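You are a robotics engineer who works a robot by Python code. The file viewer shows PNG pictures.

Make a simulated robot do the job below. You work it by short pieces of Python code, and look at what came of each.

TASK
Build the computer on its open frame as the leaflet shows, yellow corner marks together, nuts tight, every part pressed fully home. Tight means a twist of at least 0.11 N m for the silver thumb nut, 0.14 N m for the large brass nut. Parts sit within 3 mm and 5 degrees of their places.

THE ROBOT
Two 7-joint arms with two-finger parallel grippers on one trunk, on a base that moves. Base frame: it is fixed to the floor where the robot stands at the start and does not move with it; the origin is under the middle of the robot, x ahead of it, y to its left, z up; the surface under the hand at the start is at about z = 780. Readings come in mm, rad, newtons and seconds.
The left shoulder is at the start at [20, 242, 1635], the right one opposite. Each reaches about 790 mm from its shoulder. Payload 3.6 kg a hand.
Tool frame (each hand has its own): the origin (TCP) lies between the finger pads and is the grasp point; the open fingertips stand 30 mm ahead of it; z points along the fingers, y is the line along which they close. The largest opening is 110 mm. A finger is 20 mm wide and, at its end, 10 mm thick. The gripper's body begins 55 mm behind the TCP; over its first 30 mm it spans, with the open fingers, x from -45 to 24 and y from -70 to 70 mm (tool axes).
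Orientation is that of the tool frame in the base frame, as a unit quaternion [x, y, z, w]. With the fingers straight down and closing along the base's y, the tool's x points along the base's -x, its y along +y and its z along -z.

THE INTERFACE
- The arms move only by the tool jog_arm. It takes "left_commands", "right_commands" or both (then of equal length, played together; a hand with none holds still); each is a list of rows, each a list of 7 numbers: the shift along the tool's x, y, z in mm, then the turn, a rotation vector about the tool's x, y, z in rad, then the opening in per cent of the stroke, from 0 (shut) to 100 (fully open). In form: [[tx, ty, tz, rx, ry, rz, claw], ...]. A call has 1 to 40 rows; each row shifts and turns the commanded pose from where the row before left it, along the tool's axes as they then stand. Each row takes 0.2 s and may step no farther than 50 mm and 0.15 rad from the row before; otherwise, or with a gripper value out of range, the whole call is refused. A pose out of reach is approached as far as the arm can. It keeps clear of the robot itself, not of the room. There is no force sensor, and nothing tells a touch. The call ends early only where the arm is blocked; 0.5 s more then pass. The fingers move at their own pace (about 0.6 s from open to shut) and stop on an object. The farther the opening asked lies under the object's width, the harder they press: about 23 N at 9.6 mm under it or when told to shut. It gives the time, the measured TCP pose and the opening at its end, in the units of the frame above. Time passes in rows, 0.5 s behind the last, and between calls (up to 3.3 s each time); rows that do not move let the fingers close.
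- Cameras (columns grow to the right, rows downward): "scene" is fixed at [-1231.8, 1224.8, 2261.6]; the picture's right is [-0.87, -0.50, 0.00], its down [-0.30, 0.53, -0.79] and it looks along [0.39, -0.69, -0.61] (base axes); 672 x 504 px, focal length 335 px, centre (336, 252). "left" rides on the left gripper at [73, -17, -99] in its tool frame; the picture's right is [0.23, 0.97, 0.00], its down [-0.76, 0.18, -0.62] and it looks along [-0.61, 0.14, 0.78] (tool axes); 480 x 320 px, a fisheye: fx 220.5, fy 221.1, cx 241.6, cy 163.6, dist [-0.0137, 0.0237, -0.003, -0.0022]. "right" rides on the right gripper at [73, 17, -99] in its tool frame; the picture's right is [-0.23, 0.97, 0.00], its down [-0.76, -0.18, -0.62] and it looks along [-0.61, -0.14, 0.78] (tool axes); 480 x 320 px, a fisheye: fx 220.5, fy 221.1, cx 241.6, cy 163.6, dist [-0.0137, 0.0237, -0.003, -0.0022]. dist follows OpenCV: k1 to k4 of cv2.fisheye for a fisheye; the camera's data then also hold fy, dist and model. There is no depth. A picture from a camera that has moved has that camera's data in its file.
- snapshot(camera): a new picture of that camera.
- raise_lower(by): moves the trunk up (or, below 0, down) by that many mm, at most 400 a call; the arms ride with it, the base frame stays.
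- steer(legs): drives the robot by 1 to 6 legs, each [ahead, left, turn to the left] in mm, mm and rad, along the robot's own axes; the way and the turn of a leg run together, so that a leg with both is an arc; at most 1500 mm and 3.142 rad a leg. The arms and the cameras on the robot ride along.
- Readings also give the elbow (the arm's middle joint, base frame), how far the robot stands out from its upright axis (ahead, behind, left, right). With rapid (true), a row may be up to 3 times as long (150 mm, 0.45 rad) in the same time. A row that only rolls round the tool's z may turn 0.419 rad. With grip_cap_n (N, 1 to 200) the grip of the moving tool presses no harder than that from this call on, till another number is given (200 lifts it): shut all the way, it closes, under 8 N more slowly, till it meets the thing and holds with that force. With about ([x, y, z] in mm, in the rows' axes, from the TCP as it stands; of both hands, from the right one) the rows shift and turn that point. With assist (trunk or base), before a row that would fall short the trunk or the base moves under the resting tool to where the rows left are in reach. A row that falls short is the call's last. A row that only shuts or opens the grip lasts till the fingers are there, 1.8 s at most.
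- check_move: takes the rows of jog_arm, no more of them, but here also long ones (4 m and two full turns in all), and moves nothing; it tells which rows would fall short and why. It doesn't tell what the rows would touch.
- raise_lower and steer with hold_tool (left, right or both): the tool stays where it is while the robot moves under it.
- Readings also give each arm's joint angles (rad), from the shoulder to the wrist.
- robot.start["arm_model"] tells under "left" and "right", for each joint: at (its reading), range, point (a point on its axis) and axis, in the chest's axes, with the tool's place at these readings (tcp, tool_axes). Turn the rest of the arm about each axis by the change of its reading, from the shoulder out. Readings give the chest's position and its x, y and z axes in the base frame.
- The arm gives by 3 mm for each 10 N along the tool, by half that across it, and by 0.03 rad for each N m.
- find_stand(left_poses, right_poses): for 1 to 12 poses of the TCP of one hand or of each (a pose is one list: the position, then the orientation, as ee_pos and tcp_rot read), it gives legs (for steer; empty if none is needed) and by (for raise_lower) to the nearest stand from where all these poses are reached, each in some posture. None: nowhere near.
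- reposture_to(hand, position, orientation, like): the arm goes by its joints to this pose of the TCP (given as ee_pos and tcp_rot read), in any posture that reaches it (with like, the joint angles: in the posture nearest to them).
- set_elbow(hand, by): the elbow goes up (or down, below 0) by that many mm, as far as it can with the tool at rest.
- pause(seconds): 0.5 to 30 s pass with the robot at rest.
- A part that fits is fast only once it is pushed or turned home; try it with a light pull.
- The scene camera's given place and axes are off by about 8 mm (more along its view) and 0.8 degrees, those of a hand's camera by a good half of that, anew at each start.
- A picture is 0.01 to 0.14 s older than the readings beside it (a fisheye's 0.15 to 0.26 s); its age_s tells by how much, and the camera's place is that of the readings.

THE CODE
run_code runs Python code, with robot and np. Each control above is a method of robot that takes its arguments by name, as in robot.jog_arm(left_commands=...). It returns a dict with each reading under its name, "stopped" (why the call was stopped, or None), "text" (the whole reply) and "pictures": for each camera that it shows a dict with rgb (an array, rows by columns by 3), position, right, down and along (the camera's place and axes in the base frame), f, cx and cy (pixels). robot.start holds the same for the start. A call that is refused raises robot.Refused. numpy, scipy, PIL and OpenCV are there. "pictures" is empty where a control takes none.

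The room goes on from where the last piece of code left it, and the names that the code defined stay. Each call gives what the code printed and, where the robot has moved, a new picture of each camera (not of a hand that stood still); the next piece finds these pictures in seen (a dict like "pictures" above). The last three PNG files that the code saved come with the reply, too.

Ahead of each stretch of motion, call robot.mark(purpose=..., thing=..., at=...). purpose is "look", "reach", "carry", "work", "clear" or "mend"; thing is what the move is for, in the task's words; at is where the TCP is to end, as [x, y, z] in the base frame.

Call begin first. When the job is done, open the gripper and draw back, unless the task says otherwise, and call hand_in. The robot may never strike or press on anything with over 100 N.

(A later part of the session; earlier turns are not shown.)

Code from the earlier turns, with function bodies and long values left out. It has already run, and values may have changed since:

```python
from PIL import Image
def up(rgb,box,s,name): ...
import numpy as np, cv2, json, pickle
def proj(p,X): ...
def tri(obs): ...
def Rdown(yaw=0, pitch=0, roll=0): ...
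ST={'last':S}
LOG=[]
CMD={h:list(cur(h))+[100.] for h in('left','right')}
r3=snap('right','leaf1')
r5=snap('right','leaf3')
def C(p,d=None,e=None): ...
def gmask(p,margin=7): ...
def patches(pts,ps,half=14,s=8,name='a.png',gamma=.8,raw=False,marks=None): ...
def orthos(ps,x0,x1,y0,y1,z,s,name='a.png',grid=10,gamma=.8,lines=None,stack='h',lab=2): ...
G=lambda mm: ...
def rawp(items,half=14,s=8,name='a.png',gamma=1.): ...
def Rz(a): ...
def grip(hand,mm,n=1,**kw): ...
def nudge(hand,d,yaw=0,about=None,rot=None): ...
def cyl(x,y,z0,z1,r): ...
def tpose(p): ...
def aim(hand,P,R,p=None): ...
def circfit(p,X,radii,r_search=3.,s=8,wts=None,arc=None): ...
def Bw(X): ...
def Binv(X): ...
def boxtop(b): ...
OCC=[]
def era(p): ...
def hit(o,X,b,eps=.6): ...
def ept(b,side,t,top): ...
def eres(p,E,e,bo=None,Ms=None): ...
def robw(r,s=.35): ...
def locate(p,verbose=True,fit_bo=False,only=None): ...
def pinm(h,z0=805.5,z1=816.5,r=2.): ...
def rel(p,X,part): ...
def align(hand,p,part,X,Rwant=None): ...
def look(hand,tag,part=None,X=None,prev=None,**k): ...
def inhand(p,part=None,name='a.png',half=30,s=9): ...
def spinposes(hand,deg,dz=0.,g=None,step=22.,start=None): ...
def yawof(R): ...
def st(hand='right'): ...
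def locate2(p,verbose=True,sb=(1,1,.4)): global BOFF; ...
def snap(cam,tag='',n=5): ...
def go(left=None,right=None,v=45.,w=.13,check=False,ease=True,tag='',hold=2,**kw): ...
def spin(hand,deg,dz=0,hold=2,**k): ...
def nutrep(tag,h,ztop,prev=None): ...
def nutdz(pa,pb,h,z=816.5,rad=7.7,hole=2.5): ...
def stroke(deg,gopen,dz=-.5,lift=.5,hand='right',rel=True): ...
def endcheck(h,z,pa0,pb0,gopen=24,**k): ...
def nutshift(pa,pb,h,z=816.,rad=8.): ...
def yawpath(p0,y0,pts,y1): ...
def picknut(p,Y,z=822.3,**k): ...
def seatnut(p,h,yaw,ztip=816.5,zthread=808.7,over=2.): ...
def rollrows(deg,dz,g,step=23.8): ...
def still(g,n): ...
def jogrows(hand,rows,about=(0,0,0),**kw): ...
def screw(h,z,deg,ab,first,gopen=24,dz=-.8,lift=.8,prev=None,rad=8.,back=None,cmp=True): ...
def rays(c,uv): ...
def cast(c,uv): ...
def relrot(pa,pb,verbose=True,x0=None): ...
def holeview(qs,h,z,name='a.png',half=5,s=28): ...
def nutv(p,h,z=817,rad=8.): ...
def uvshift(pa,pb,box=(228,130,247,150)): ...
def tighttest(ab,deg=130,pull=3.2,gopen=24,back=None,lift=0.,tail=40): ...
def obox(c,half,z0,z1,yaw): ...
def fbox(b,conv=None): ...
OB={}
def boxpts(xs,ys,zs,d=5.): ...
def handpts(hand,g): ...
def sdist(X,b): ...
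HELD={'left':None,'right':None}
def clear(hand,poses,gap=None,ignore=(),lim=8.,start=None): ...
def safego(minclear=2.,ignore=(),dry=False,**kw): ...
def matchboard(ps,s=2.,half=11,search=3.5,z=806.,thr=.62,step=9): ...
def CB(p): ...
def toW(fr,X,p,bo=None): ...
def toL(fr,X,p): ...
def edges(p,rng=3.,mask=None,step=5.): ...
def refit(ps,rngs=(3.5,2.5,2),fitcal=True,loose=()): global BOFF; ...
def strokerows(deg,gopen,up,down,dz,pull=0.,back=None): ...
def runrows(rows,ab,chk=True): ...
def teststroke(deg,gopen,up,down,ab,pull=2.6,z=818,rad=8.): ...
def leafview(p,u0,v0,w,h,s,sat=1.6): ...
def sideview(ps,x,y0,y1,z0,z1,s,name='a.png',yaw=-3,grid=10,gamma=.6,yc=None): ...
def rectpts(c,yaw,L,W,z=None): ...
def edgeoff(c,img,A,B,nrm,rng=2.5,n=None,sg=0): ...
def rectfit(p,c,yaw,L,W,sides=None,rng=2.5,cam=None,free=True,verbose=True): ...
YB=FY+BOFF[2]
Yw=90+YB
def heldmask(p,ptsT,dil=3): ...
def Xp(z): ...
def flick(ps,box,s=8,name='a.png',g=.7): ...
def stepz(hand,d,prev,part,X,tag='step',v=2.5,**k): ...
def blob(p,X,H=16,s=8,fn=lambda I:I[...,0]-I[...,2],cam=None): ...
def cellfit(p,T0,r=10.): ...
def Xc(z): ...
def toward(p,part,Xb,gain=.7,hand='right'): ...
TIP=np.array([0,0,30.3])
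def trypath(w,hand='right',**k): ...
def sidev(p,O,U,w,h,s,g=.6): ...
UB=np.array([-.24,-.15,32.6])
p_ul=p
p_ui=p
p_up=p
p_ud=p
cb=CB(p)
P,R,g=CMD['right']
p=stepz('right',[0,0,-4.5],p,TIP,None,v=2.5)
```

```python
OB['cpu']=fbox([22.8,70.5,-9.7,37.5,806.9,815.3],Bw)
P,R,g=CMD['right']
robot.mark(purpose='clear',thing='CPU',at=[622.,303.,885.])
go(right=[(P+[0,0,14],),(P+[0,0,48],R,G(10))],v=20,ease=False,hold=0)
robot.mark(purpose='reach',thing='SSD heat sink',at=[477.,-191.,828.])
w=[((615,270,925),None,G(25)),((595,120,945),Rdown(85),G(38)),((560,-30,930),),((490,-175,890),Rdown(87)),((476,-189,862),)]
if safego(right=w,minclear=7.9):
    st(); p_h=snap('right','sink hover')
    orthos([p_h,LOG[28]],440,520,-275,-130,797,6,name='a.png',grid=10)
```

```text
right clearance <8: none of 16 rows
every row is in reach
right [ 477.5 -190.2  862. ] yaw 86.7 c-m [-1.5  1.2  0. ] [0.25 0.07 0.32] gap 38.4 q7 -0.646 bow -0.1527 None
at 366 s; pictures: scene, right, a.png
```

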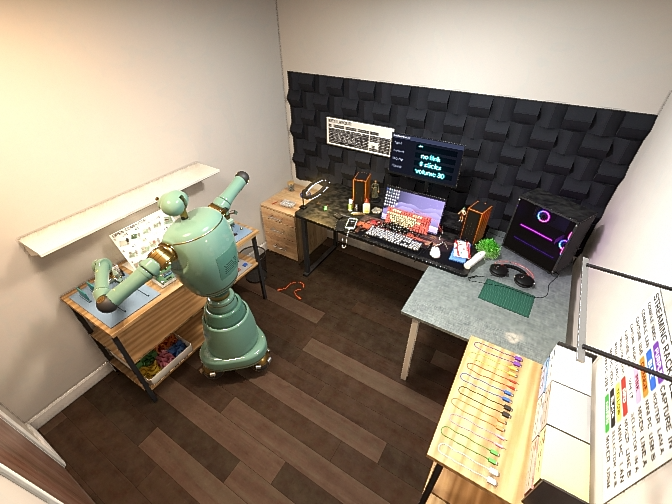

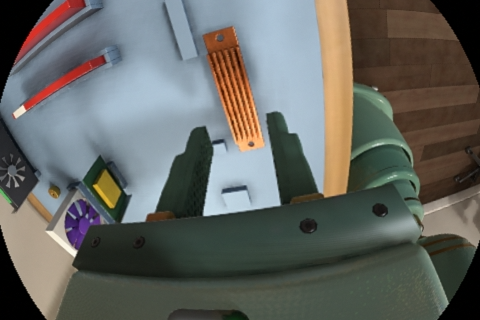

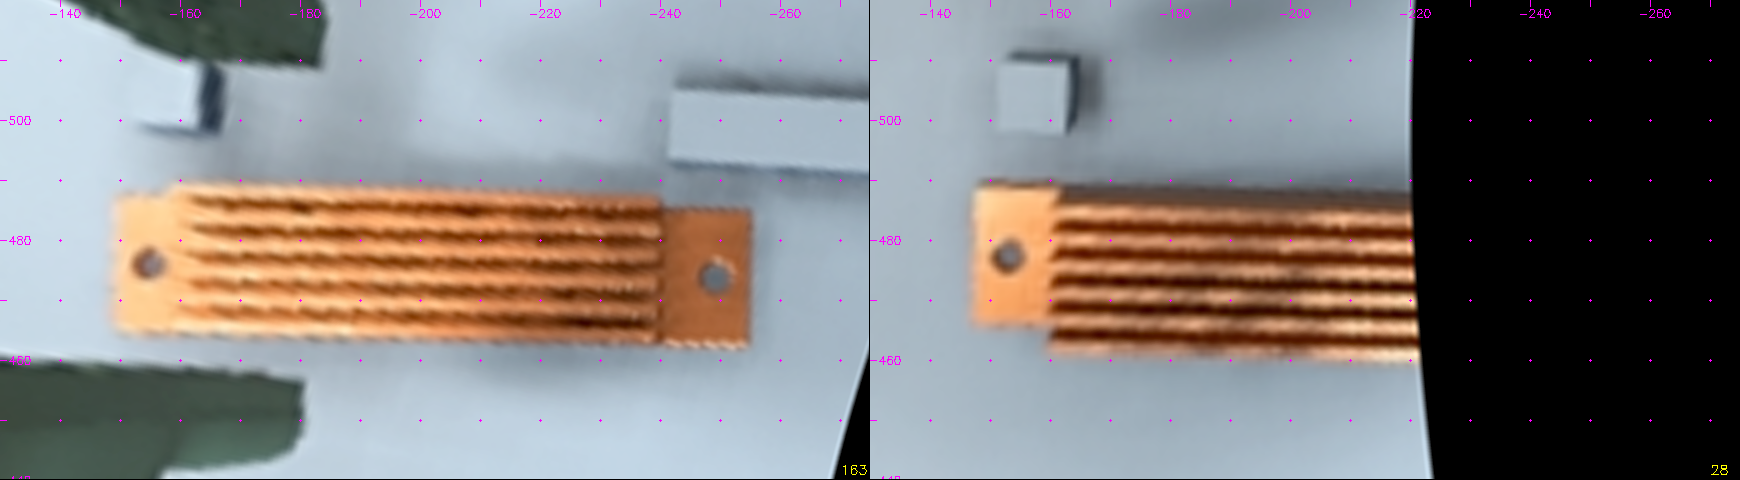

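```python
HS={'+x':[(-9,9)],'-x':[(-9,9)],'+y':[(-53,-44),(47,53)],'-y':[(-53,-44),(47,53)]}
c,yw,L_,W_=rectfit(p_h,(475.2,-199.5,790.8),88.5,110,24,sides=HS,rng=3)
u=Rz(yw)[:,0]; h1=circfit(p_h,c+49*u,[2.5],2); h2=circfit(p_h,c-49*u,[2.5],2); print(h1,h2,np.linalg.norm(h1-h2),(h1+h2)/2,np.degrees(np.arctan2(*(h1-h2)[1::-1])))
a=aim('right',(*(c+9*u)[:2],820.0),Rdown(yw),p_h)
go(right=[(a[0]+[0,0,16],a[1],G(36)),(a[0],)],v=13); st()
p=snap('right','sink low'); c2,yw2,L_,W_=rectfit(p,c,yw,110,24,sides=HS); P,R=tpose(p); print(P,(c2-P)@R,yw2-yawof(R))
rawp([[(p,c2,[rectpts(c2,yw2,L_,W_)]),(p,c2,[])]],half=85,s=5); p_hl=p
```

```text
rect 163 [ 475.99 -200.03  790.8 ] yaw 88.90 L 110.17 W 23.24 med 0.09 n 26
[ 476.932 -150.638  790.8  ] [ 474.156 -249.12   790.8  ] 98.52116147223153 [ 475.544 -199.879  790.8  ] 88.38524528269416
right [ 477.  -191.4  820.1] yaw 88.9 c-m [-1.4  0.8 -1. ] [0.18 0.   0.36] gap 36.4 q7 -0.613 bow -0.1526 None
rect 164 [ 474.89 -200.39  790.8 ] yaw 88.92 L 111.01 W 23.49 med 0.1 n 26
[ 476.67  -190.714  820.056] [ 9.648  1.575 29.276] 0.021854060952350096
at 368 s; pictures: scene, right, a.png
```

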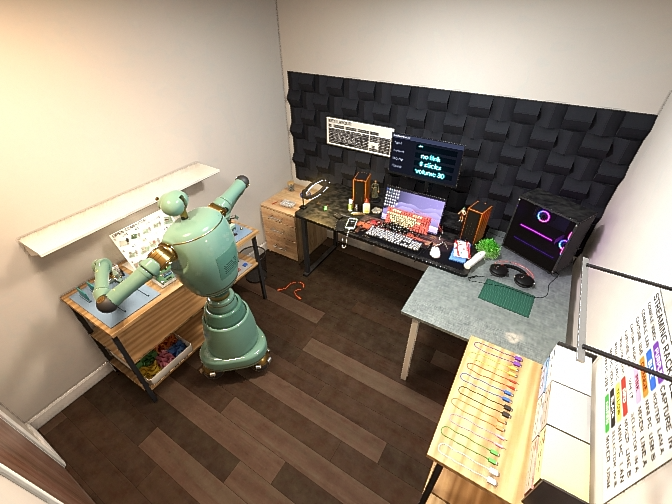

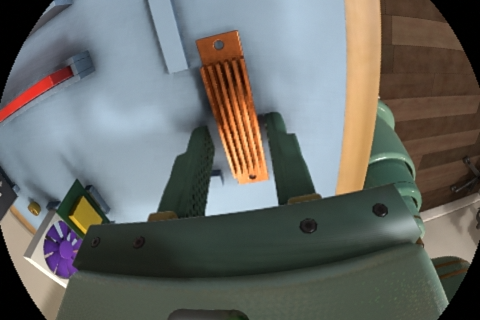

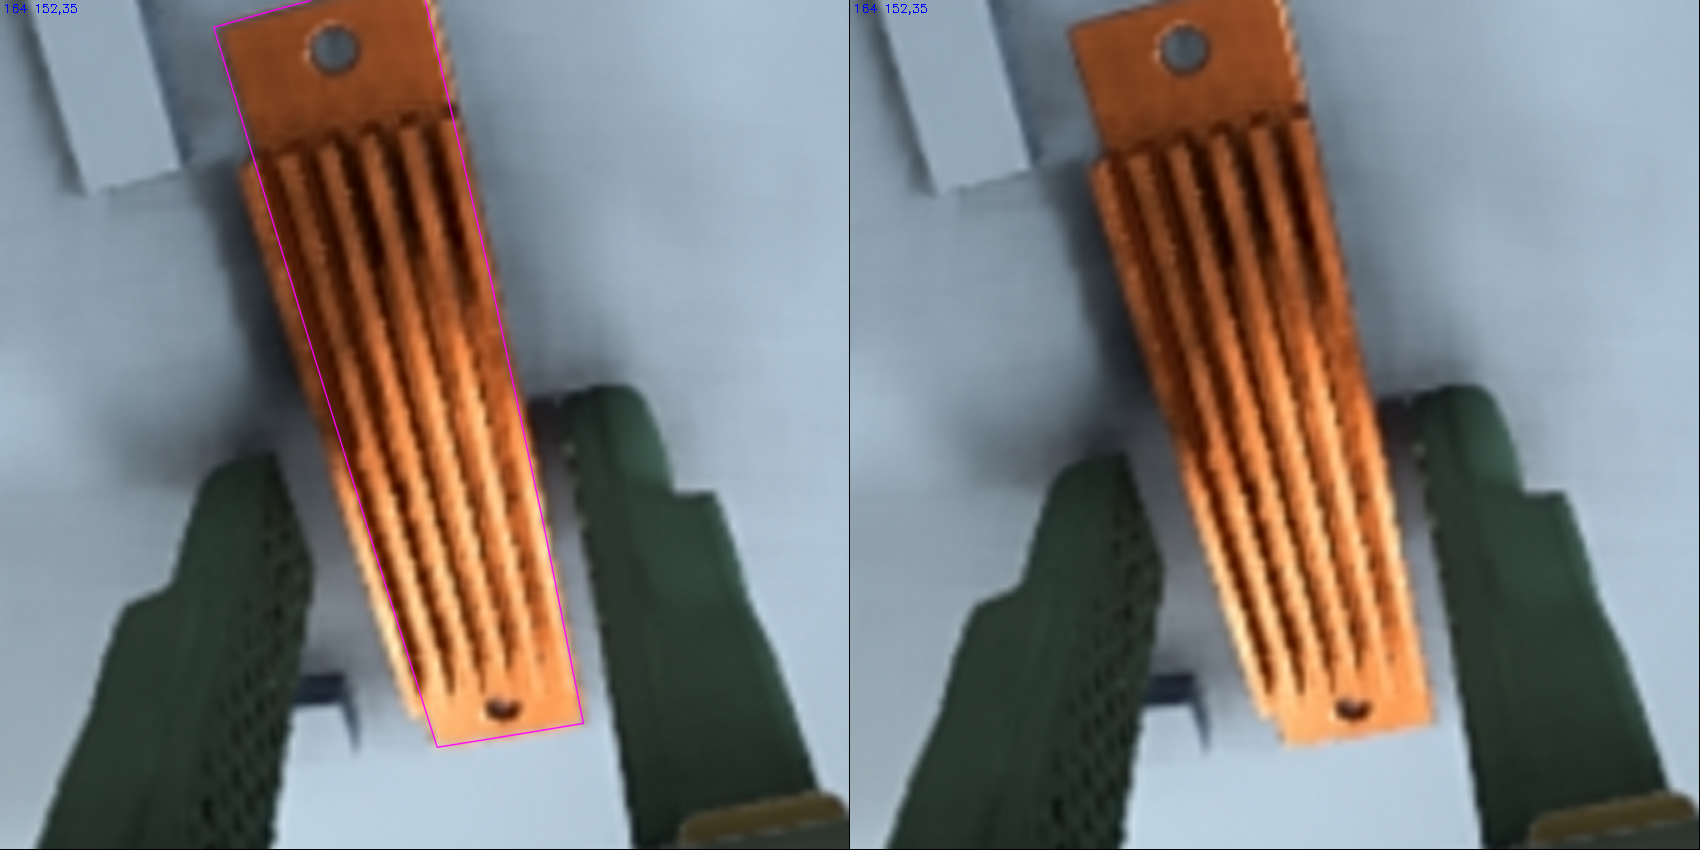

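```python
go(right=[nudge('right',R[:,1]*1.5+R[:,0]*.4,yaw=-.4)],v=4,ease=False,hold=0); grip('right',0,n=3); st()
p_hg=snap('right','sink grip')
robot.mark(purpose='carry',thing='SSD heat sink',at=[548.2,327.,843.])
go(right=[nudge('right',[0,0,35])],v=25); st(); p_hf=snap('right','sink lift')
def CT_(p):
    """camera in the true tool frame turned so that z is up and x is the yaw direction"""
    c=C(p); P,R=tpose(p); M=R@np.diag([-1,1,-1.]); q=dict(c); q['position']=(c['position']-P)@M
    for k in('right','down','along'): q[k]=c[k]@M
    q.pop('cam',None); q['id']=p['id']; return q
orthos([CT_(p_hg),CT_(p_hf)],-70,52,-22,22,-28.8,8,name='a.png',grid=5,lab=2)
print(tpose(p_hg)[0])
```

```text
right [ 476.  -191.1  819.1] yaw 88.9 c-m [-1.9  0.1 -0. ] [ 0.18  0.   -0.04] gap 23.6 q7 -0.616 bow -0.1526 None
right [ 475.8 -192.6  854.5] yaw 88.9 c-m [-1.7  1.6 -0.4] [ 0.18  0.   -0.04] gap 23.6 q7 -0.686 bow -0.154 None
[ 475.938 -190.647  819.56 ]
at 371 s; pictures: scene, right, a.png
```

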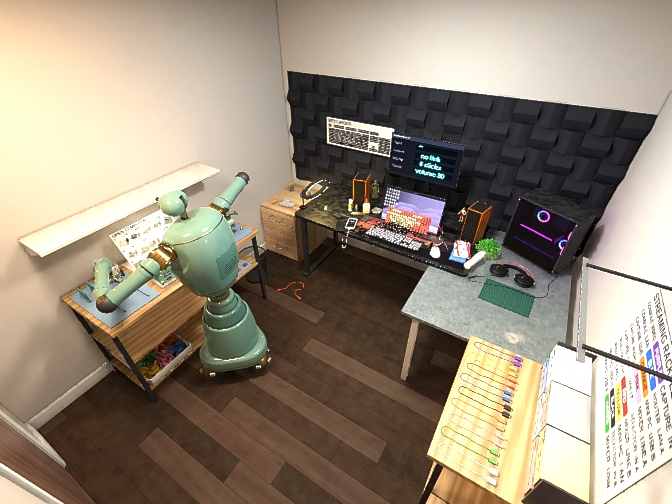

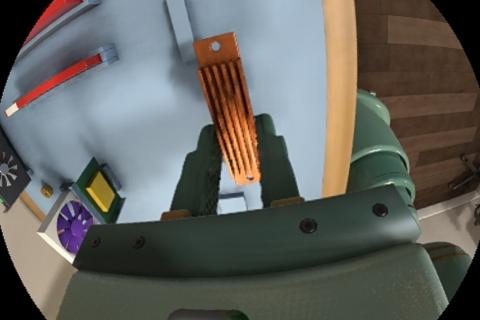

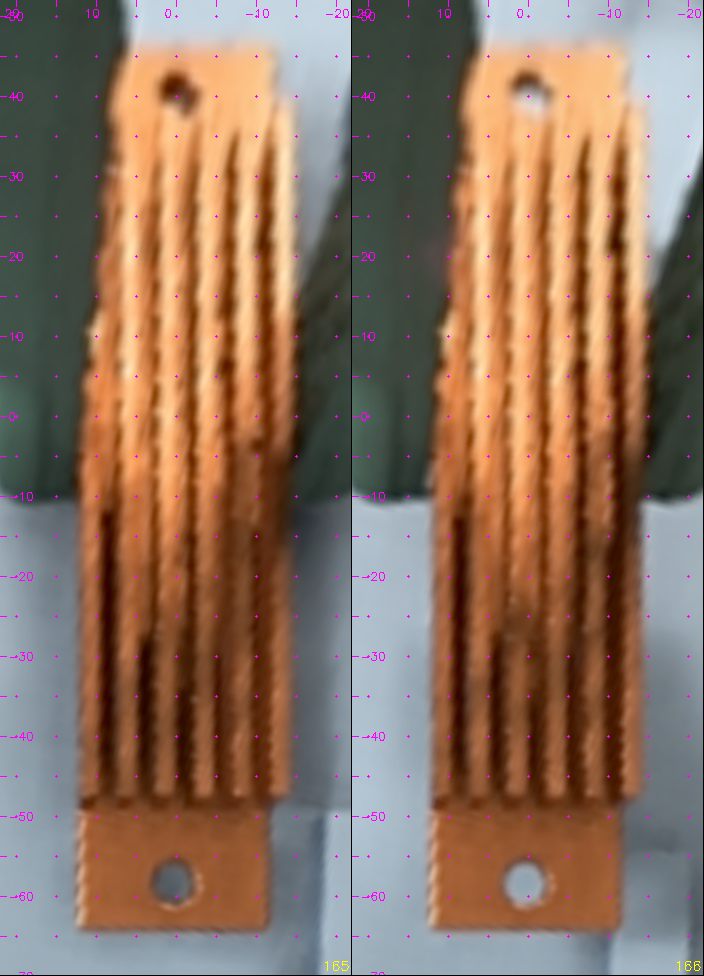

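```python
HB=np.array([9.6,-.1,31.8]); HH=[HB+[49,.15,0],HB+[-49,-.15,0]]
HELD['right']=boxpts((HB[0]-55,HB[0]+55),(-12,12),(19,31.8),4); OB.pop('sink',None)
# pegs from stored views
for i in (132,155,145,76):
    q=LOG[i]; cb=CB(q)
Rt=Rdown(Yw); T=Bw(np.array([-29.4,20,0]))-Rt@HB; T[2]=0; print(T)
off=np.array([-1.6,.8,0])
w=[((510,-130,900),),((560,-10,935),),((570,130,945),Rt),((*(T+off+[0,-14,0])[:2],905),),((*(T+off)[:2],880),),((*(T+off)[:2],858),)]
if safego(right=w):
    st(); p=snap('right','sink over'); p['mask']=heldmask(p,HELD['right']); locate(p); P,R=tpose(p); print([Binv(P+R@h) for h in HH],yawof(R))
    def peg(y,x=-29.4): return [Bw(L) for L in cyl(x,y,807,812.5,4)+cyl(x,y,812.5,820,1.8)]
    rawp([[(p,Bw(np.array([-29.4,y,818])),peg(y)),(p,Bw(np.array([-29.4,y,818])),[])] for y in(-29,69)],half=24,s=9); p_ho=p
    patches([Bw(np.array([-29.4,y,816])) for y in (-29,69)],[LOG[i] for i in (76,132,145,155,162,85)],half=12,s=10,name='b.png',raw=True)
```

```text
[548.236 327.978   0.   ]
right clearance <8: {('held', 'psu'): (5.0, 11), ('finger', 'stud_a'): (5.0, 16)} of 17 rows
every row is in reach
right [549.3 329.  861.3] yaw 83.4 c-m [-2.7 -0.2 -3.3] [-0.09 -0.08  0.13] gap 23.6 q7 1.061 bow -0.1528 None
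loc 167 n 239 med 0.16 e [ 0.15 -0.15  1.19] [-0.04  0.04  0.01] sd [0.12 0.11 0.12]
[array([-28.362, -27.444, 829.806]), array([-27.834,  70.555, 829.978])] 83.42165662245324
at 375 s; pictures: scene, right, a.png, b.png
```

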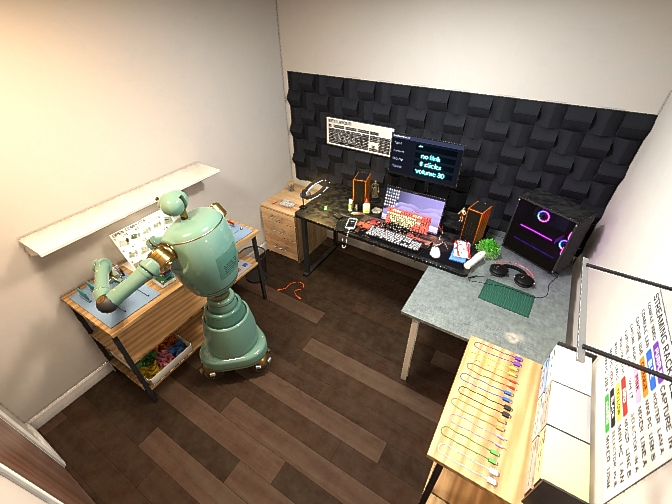

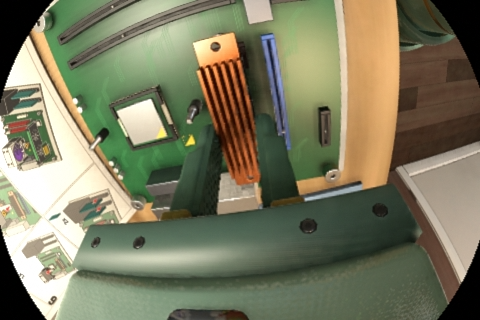

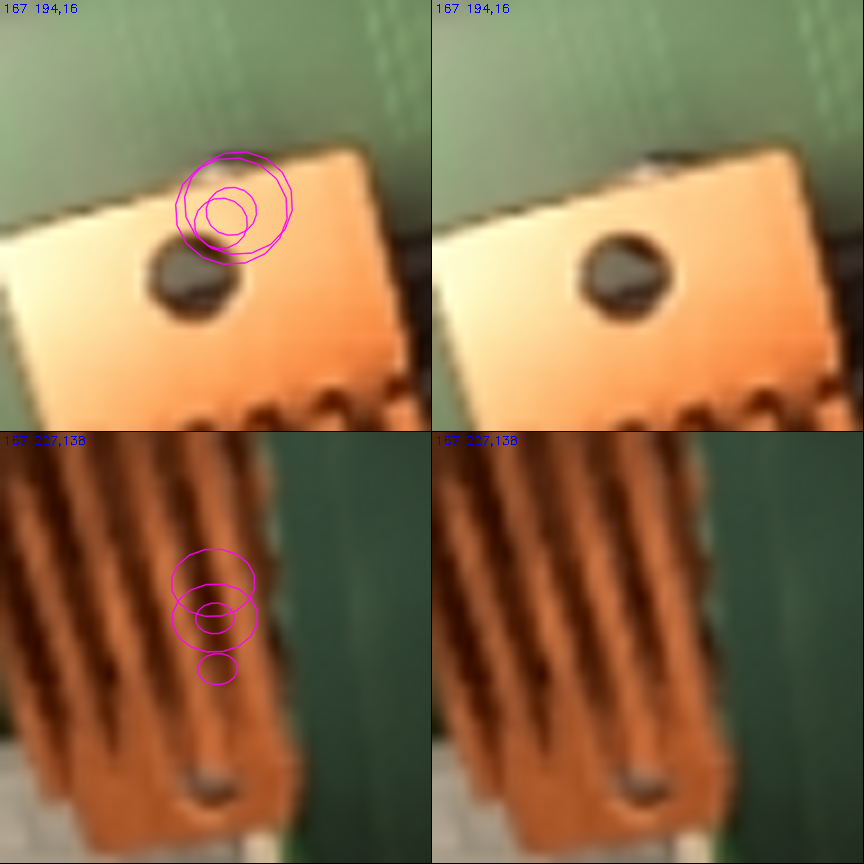

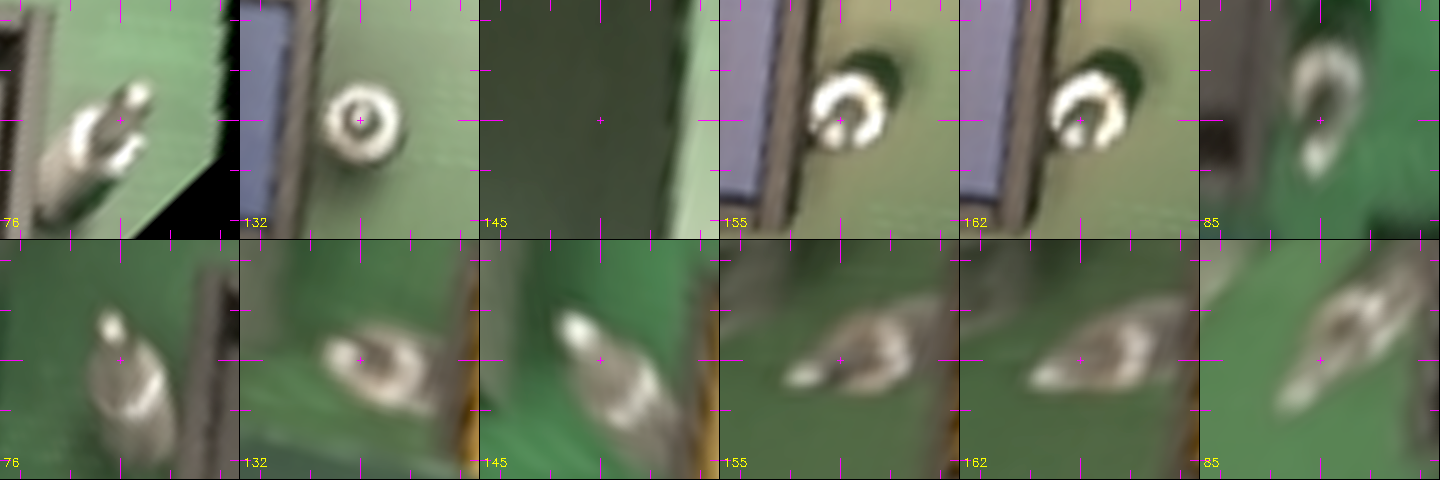

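```python
d=toward(p_ho,HB,(-29.4,20,822),gain=.75)
go(right=[nudge('right',d,yaw=.3)],v=4,ease=False,hold=1)
p=look('right','sink low',prev=p_ho); P,R=tpose(p); print([Binv(P+R@h) for h in HH],yawof(R),CMD['right'][0]-P)
rawp([[(p,Bw(np.array([-29.4,y,818])),peg(y)),(p,Bw(np.array([-29.4,y,818])),[])] for y in(-29,69)],half=24,s=9); p_hl=p
```

```text
loc 168 n 236 med 0.14 e [0.85 0.73 0.44] [ 0.01  0.04 -0.13] sd [0.1  0.1  0.11]
[array([-29.078, -29.049, 820.483]), array([-28.532,  68.95 , 820.612])] 83.41147554597552 [-3.373 -0.082 -2.253]
at 377 s; pictures: scene, right, a.png
```

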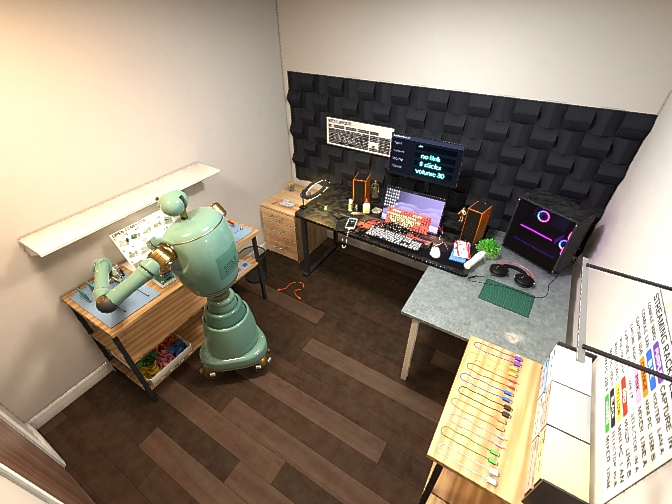

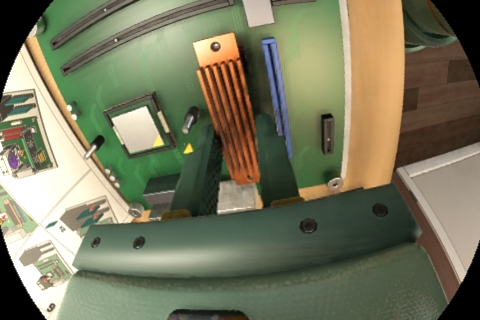

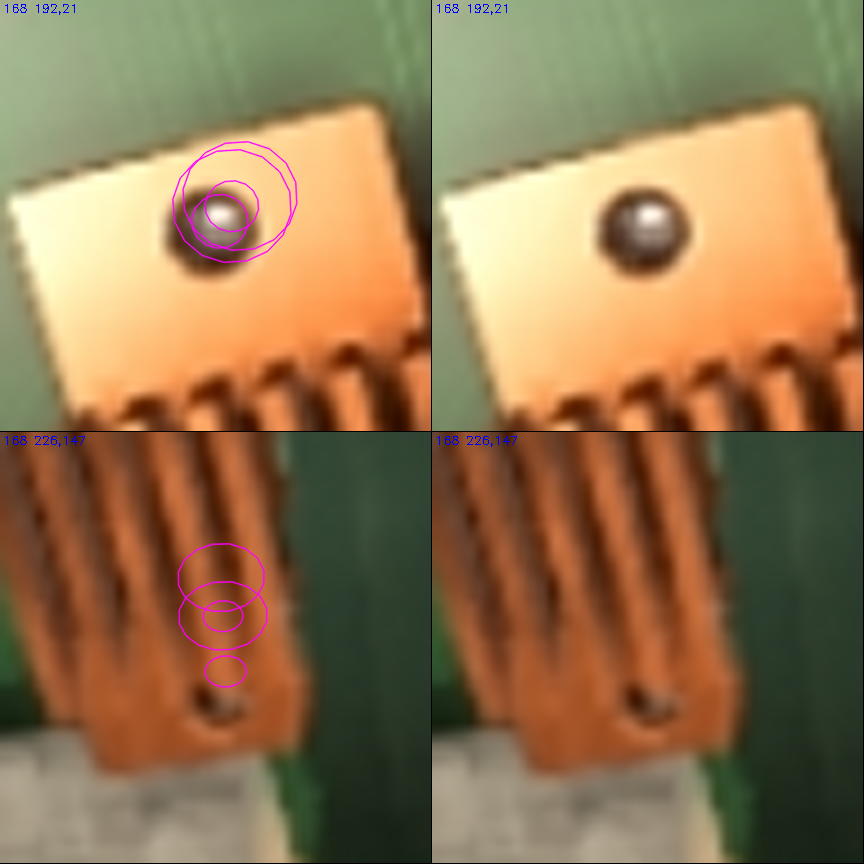

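```python
go(right=[nudge('right',[-.4,0,-1],yaw=.2)],v=3,ease=False,hold=0)
p=stepz('right',[0,0,-4],p_hl,HB,None,v=2); P,R=tpose(p); print(yawof(R)); pa=p
if Binv(P+R@HB)[2]<817.3:
    robot.mark(purpose='work',thing='SSD heat sink',at=[548.2,328.,844.])
    p=stepz('right',[0,0,-2.5],p,HB,None,v=2.5)
    p=stepz('right',[0,0,-2.5],p,HB,None,v=2.5)
flick([p_hl,pa,p],(185,25,280,190),5); p_hp=p
```

```text
169 part [-29.76  18.97 816.59] cmd-true [-2.6  0.8 -3.3] read z 848.2 bow -0.1529 gap 23.6
83.87954830620225
170 part [-29.65  19.04 815.1 ] cmd-true [-2.7  0.7 -4.3] read z 846.5 bow -0.1528 gap 23.6
171 part [-29.58  19.21 813.78] cmd-true [-2.8  0.5 -5.5] read z 844.5 bow -0.1531 gap 23.7
at 379 s; pictures: scene, right, a.png
```

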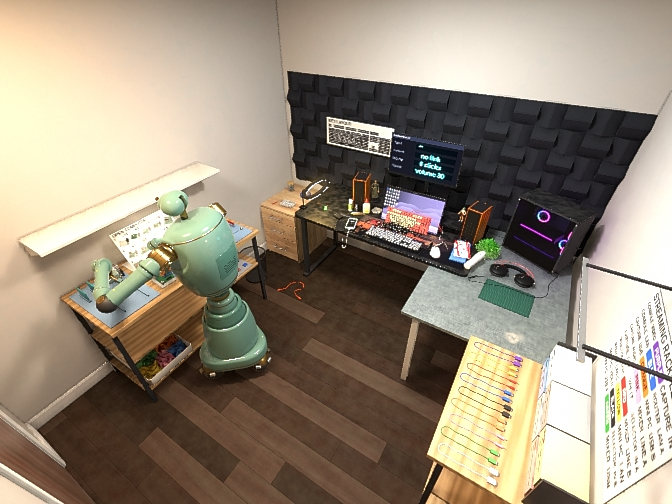

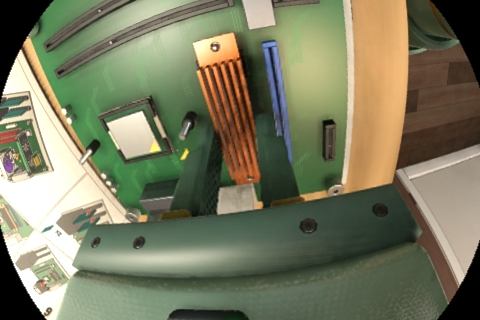

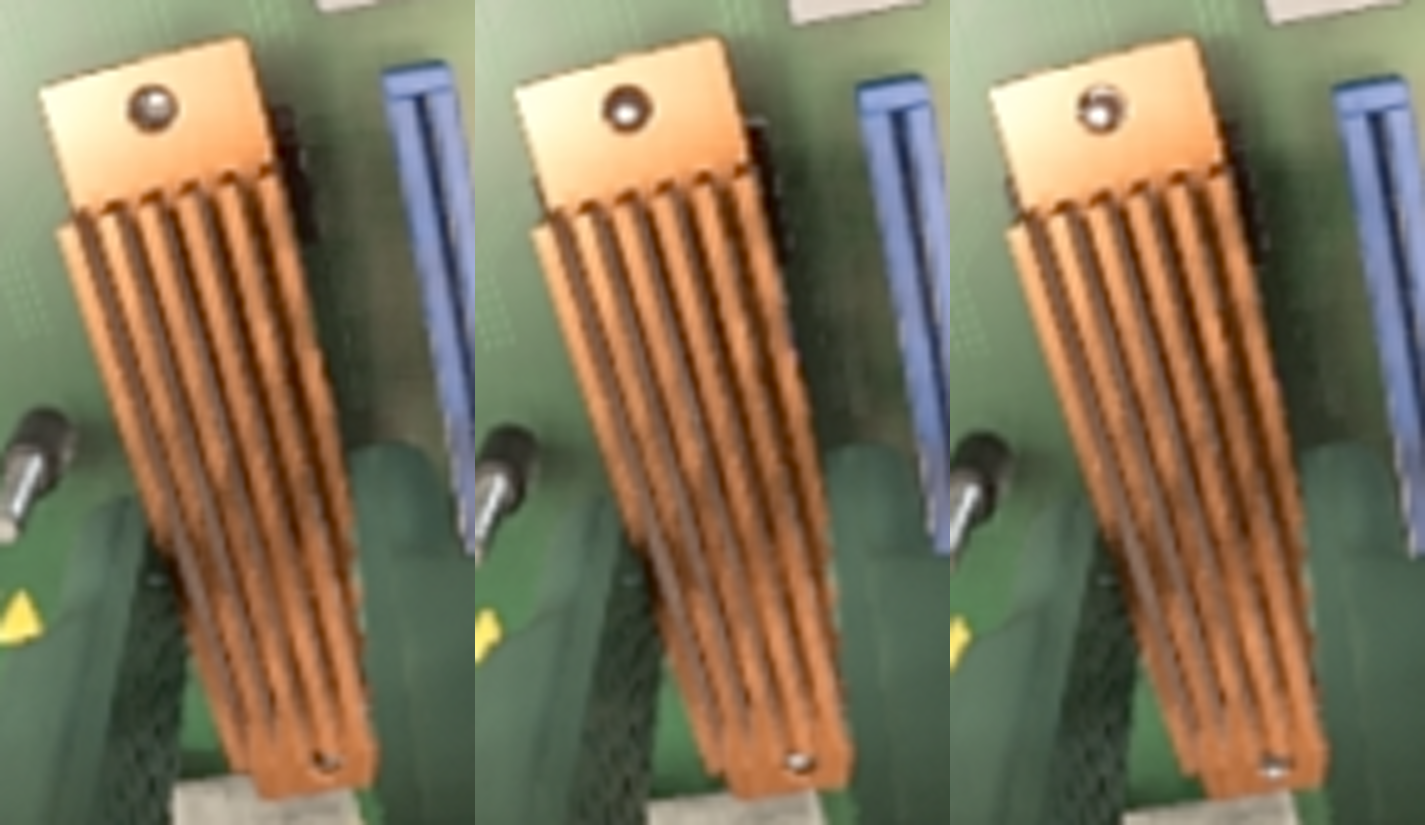

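```python
p=stepz('right',[0,.4,-2.5],p_hp,HB,None,v=2.5)
p=stepz('right',[0,0,-3.5],p,HB,None,v=2.5)
flick([p_hp,p],(185,25,280,190),5); p_hq=p
```

```text
172 part [-29.31  19.58 813.06] cmd-true [-3.1  0.6 -7.3] read z 844.3 bow -0.1521 gap 23.6
173 part [-29.29  19.58 813.03] cmd-true [ -3.    0.6 -10.7] read z 844.2 bow -0.1518 gap 23.7
at 380 s; pictures: scene, a.png
```

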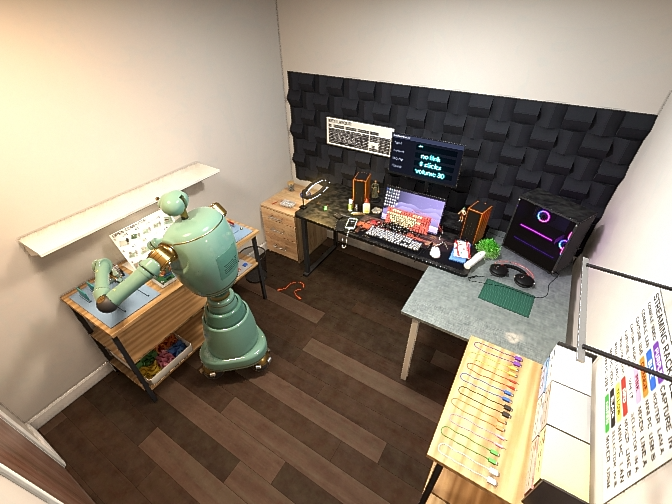

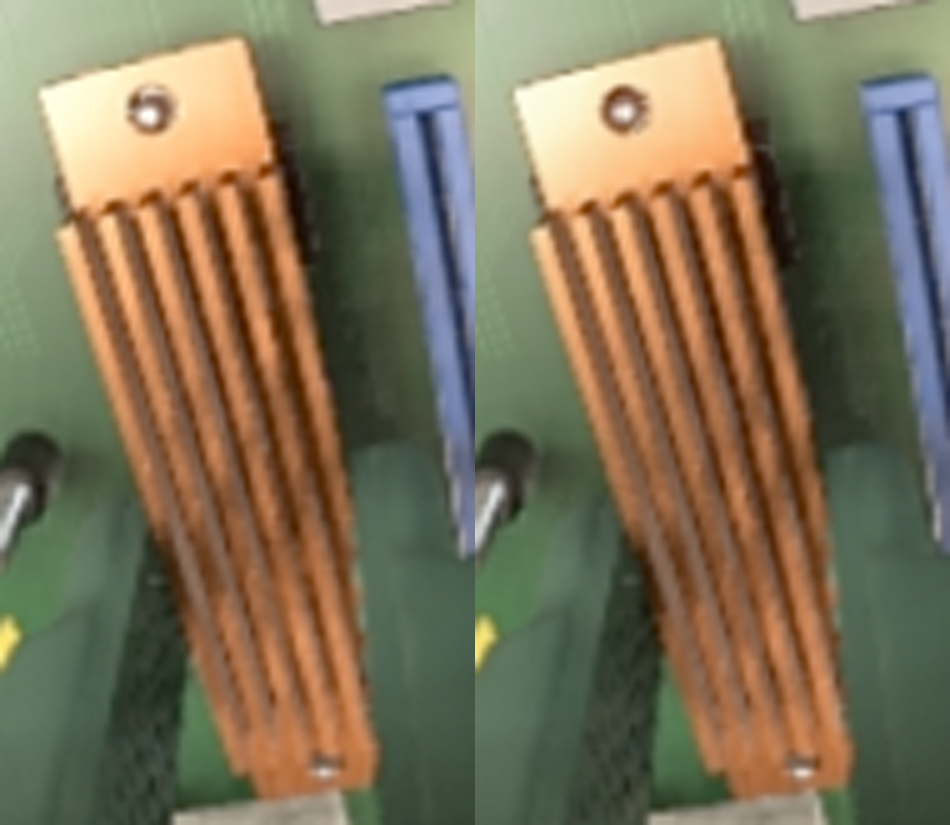

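```python
robot.mark(purpose='clear',thing='SSD heat sink',at=[548.,328.,890.])
go(right=[nudge('right',[0,0,6.8])],v=5,ease=False,hold=0); grip('right',29,n=2); HELD['right']=None
P0_=CMD['right'][0]
go(right=[(P0_+[0,0,14],),(P0_+[0,0,50],)],v=20,ease=False); st()
p=look('right','sink done',prev=p_hq); p_hd=p
OB['ssd1']=fbox([-41.4,-17.4,-35,75,807,826],Bw); OCC.append(('B',[-42,-17,-36,76,806.9,826,174]))
orthos([CB(p)],-52,-6,-42,82,817,8,name='a.png',grid=5,gamma=.6)
st('left'); l20=snap('left','cooler look'); up(l20['rgb'],(0,0,480,320),3,'b.png')
print(ST['last']['text'])
```

```text
right [547.  325.9 892.9] yaw 83.8 c-m [-1.9  2.2 -2. ] [0.25 0.07 0.22] gap 28.8 q7 1.152 bow -0.1529 None
loc 174 n 259 med 0.15 e [ 0.41  0.62 -0.84] [ 0.02  0.07 -0.03] sd [0.18 0.17 0.15]
left [582.3 641.3 921. ] yaw -0.1 c-m [-0.7  0.7  0.4] [-0.01 -0.23  0.11] gap 109.6 q7 1.176 bow -0.1529 None
clock: 382.8
left_ee_pos: [582.3, 641.3, 921.0]
left_tcp_rot: [0.001, 0.992, 0.0, 0.127]
left_finger_gap: 109.6
left_joint angles: [0.867, 1.11, -0.789, 2.061, 1.679, -1.815, 1.176]
left_elbow: [284.8, 782.9, 1072.9]
right_ee_pos: [547.0, 325.9, 892.9]
right_tcp_rot: [-0.668, 0.744, -0.002, -0.001]
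right_finger_gap: 28.8
right_joint angles: [1.131, 0.152, -1.283, 1.854, 1.948, -2.403, 1.152]
right_elbow: [560.1, 46.0, 1012.9]
right joints allow a turn about the tool's z of: [1.92, -4.363]
trunk travel left (down, up): [-294.0, 469.0]
robot x, y, heading: [183.7, 244.2, 0.172]
stands out: [494.0, 326.0, 588.0, 323.0]
chest position: [235.5, 257.1, 1181.6]
chest axes: [[0.9736, 0.1698, -0.1529], [-0.1718, 0.9851, -0.0001], [0.1506, 0.0264, 0.9882]]
at 383 s; pictures: scene, right, a.png, b.png
```

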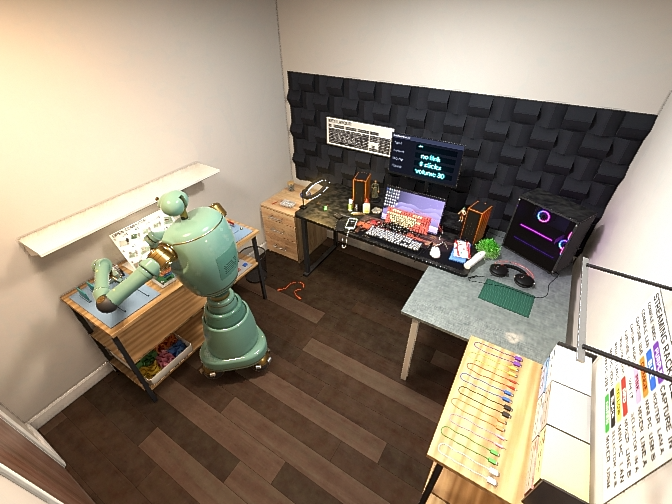

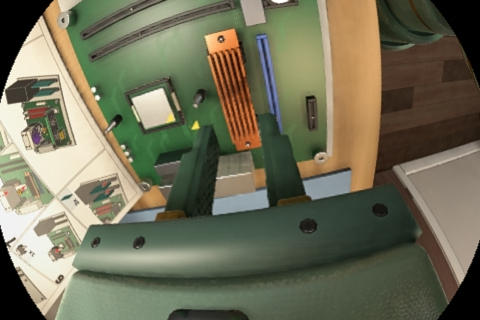

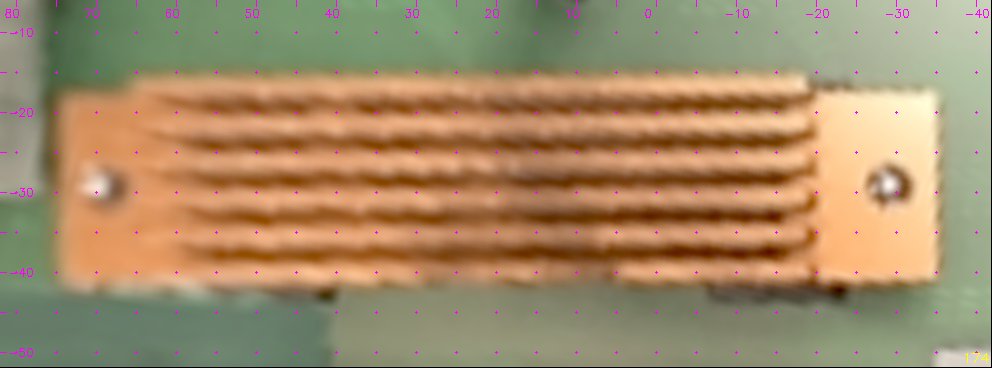

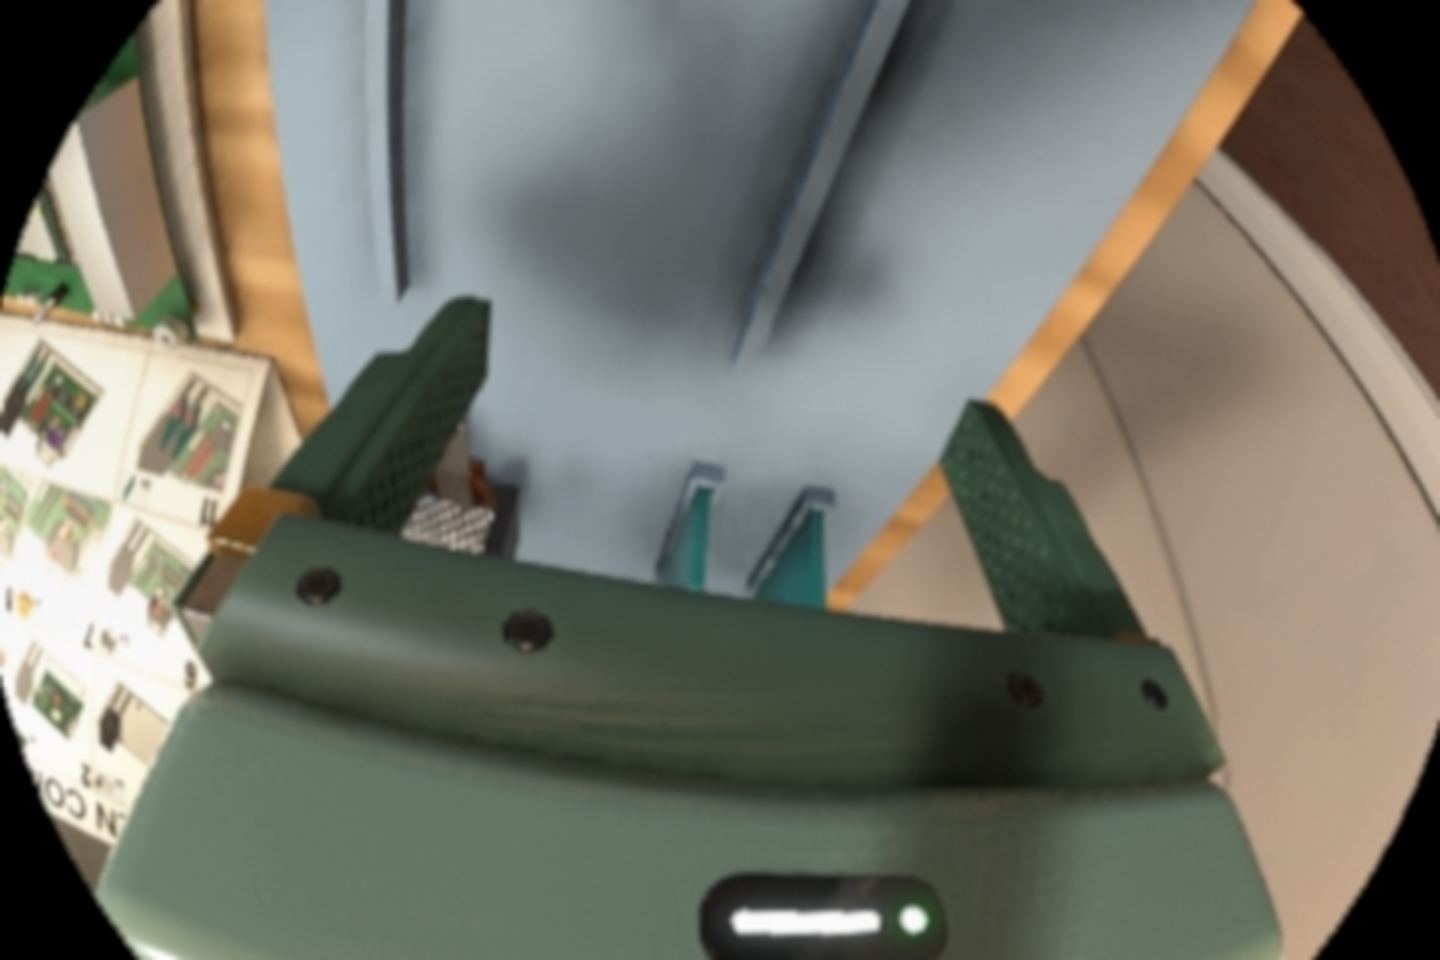

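```python
pts=np.array([[783,530,800],[783,530,850],[783,530,895],[750,530,850]],float)
good=[]
for q in LOG:
    cq=C(q); uv=proj(cq,pts); d=np.linalg.norm(cq['position']-pts.mean(0)); m=gmask(q,1)
    ok=[(5<u_<475 and 2<v_<315 and not m[int(v_),int(u_)] and q['rgb'][int(v_),int(u_)].sum()>6) for u_,v_ in uv]
    if sum(ok)>=3: good.append((q['id'],q['cam'],int(d),sum(ok),cq['position'].round()))
good.sort(key=lambda g:g[2])
for g_ in good[:16]: print(g_)
ids=[g_[0] for g_ in good[:8]]
rawp([[(LOG[i],(783,530,845),[]) for i in ids[:4]],[(LOG[i],(783,530,845),[]) for i in ids[4:8]]],half=55,s=4,gamma=.7)
Image.fromarray(np.hstack([leafview(r3,10,125,165,90,5),leafview(r5,150,205,110,90,5)])).save('b.png')
```

```text
(138, 'right', 449, np.int64(3), array([421., 274., 952.]))
(145, 'right', 454, np.int64(3), array([419., 273., 968.]))
(146, 'right', 454, np.int64(3), array([419., 273., 969.]))
(3, 'left', 542, np.int64(4), array([ 459.,  374., 1262.]))
(4, 'right', 597, np.int64(4), array([ 420.,   93., 1049.]))
(2, 'right', 669, np.int64(4), array([ 419.,   95., 1213.]))
(0, 'right', 939, np.int64(3), array([ 286., -185., 1212.]))
at 383 s; pictures: a.png, b.png
```

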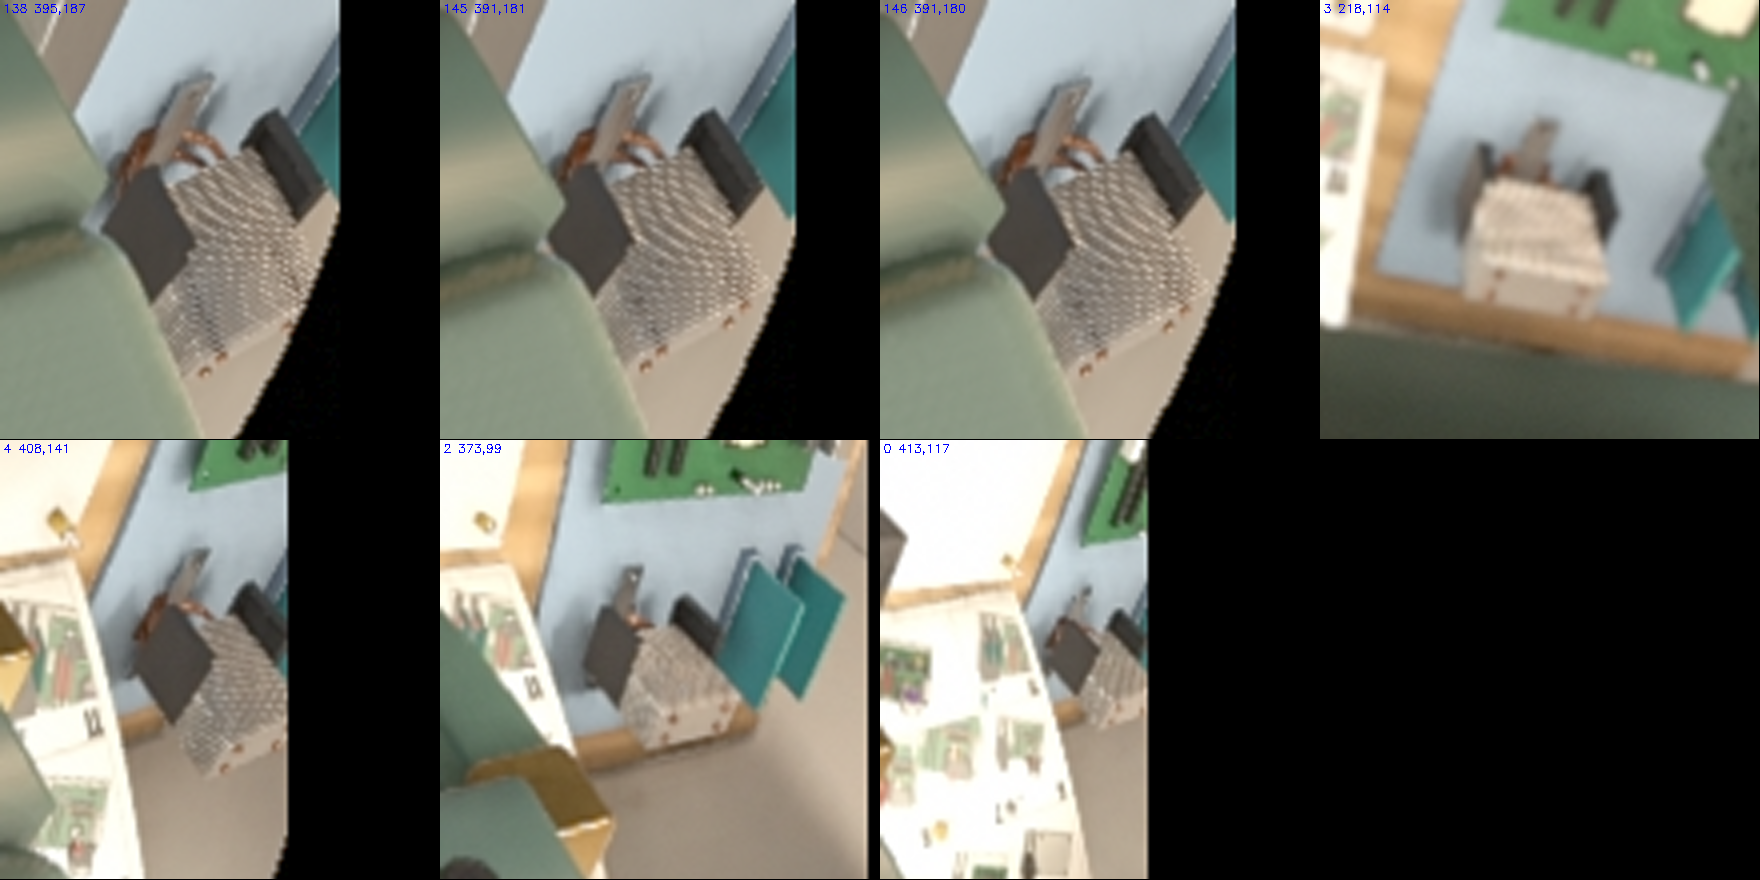

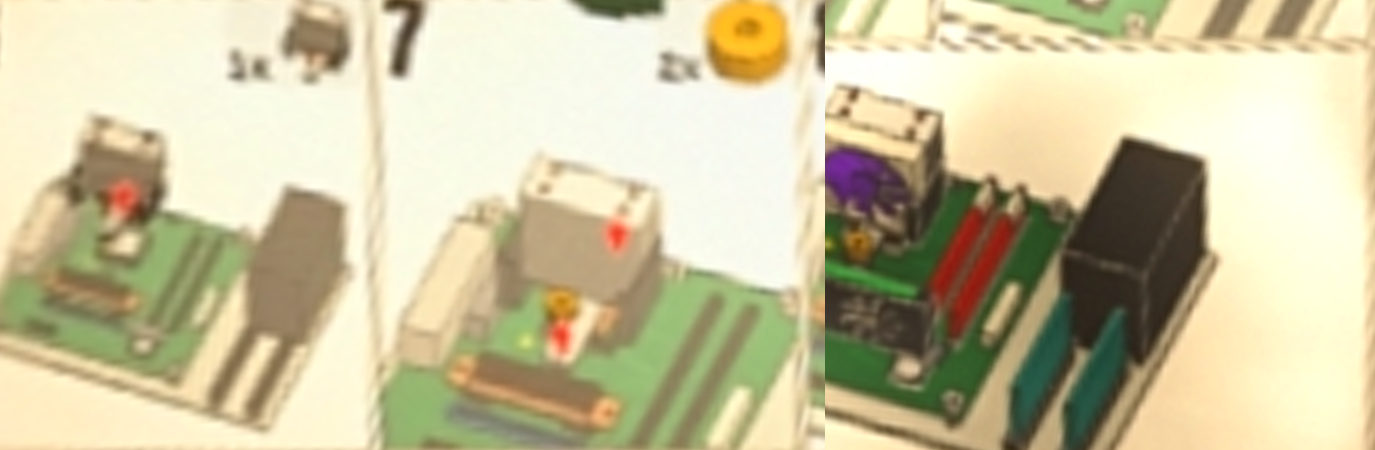

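```python
def T3(*obs): 
    X,r=tri([(C(LOG[i]),(u-.5,v-.5)) for i,u,v in obs]); print(X.round(1),r); return X
T3((145,440.5,203.5),(3,274.25,146),(2,421.25,132))
T3((145,473.5,251.75),(3,290,182.75),(2,446.75,163.25))
T3((3,257.5,177.75),(2,425,168.25))
T3((3,253.75,188.5),(2,425,176))
ims=[orthos([LOG[i]],720,860,460,600,z,3,name=None,grid=10,gamma=.8) for i,z in ((3,897),(2,897),(3,795),(145,795))]
Image.fromarray(np.hstack(ims)).save('a.png')
```

```text
[741.5 525.2 798.5] [array([-0.5,  0.2]), array([ 0.3, -0.5]), array([0.2, 0.4])]
[774.6 559.8 897.9] [array([-0.5, -0.3]), array([-0.7,  1.1]), array([ 0.6, -1.1])]
[783.6 485.  887.5] [array([-0.4,  0.9]), array([ 0.1, -0.9])]
[800.9 481.3 901.9] [array([ 0.2, -0.4]), array([-0. ,  0.4])]
at 383 s; pictures: a.png
```

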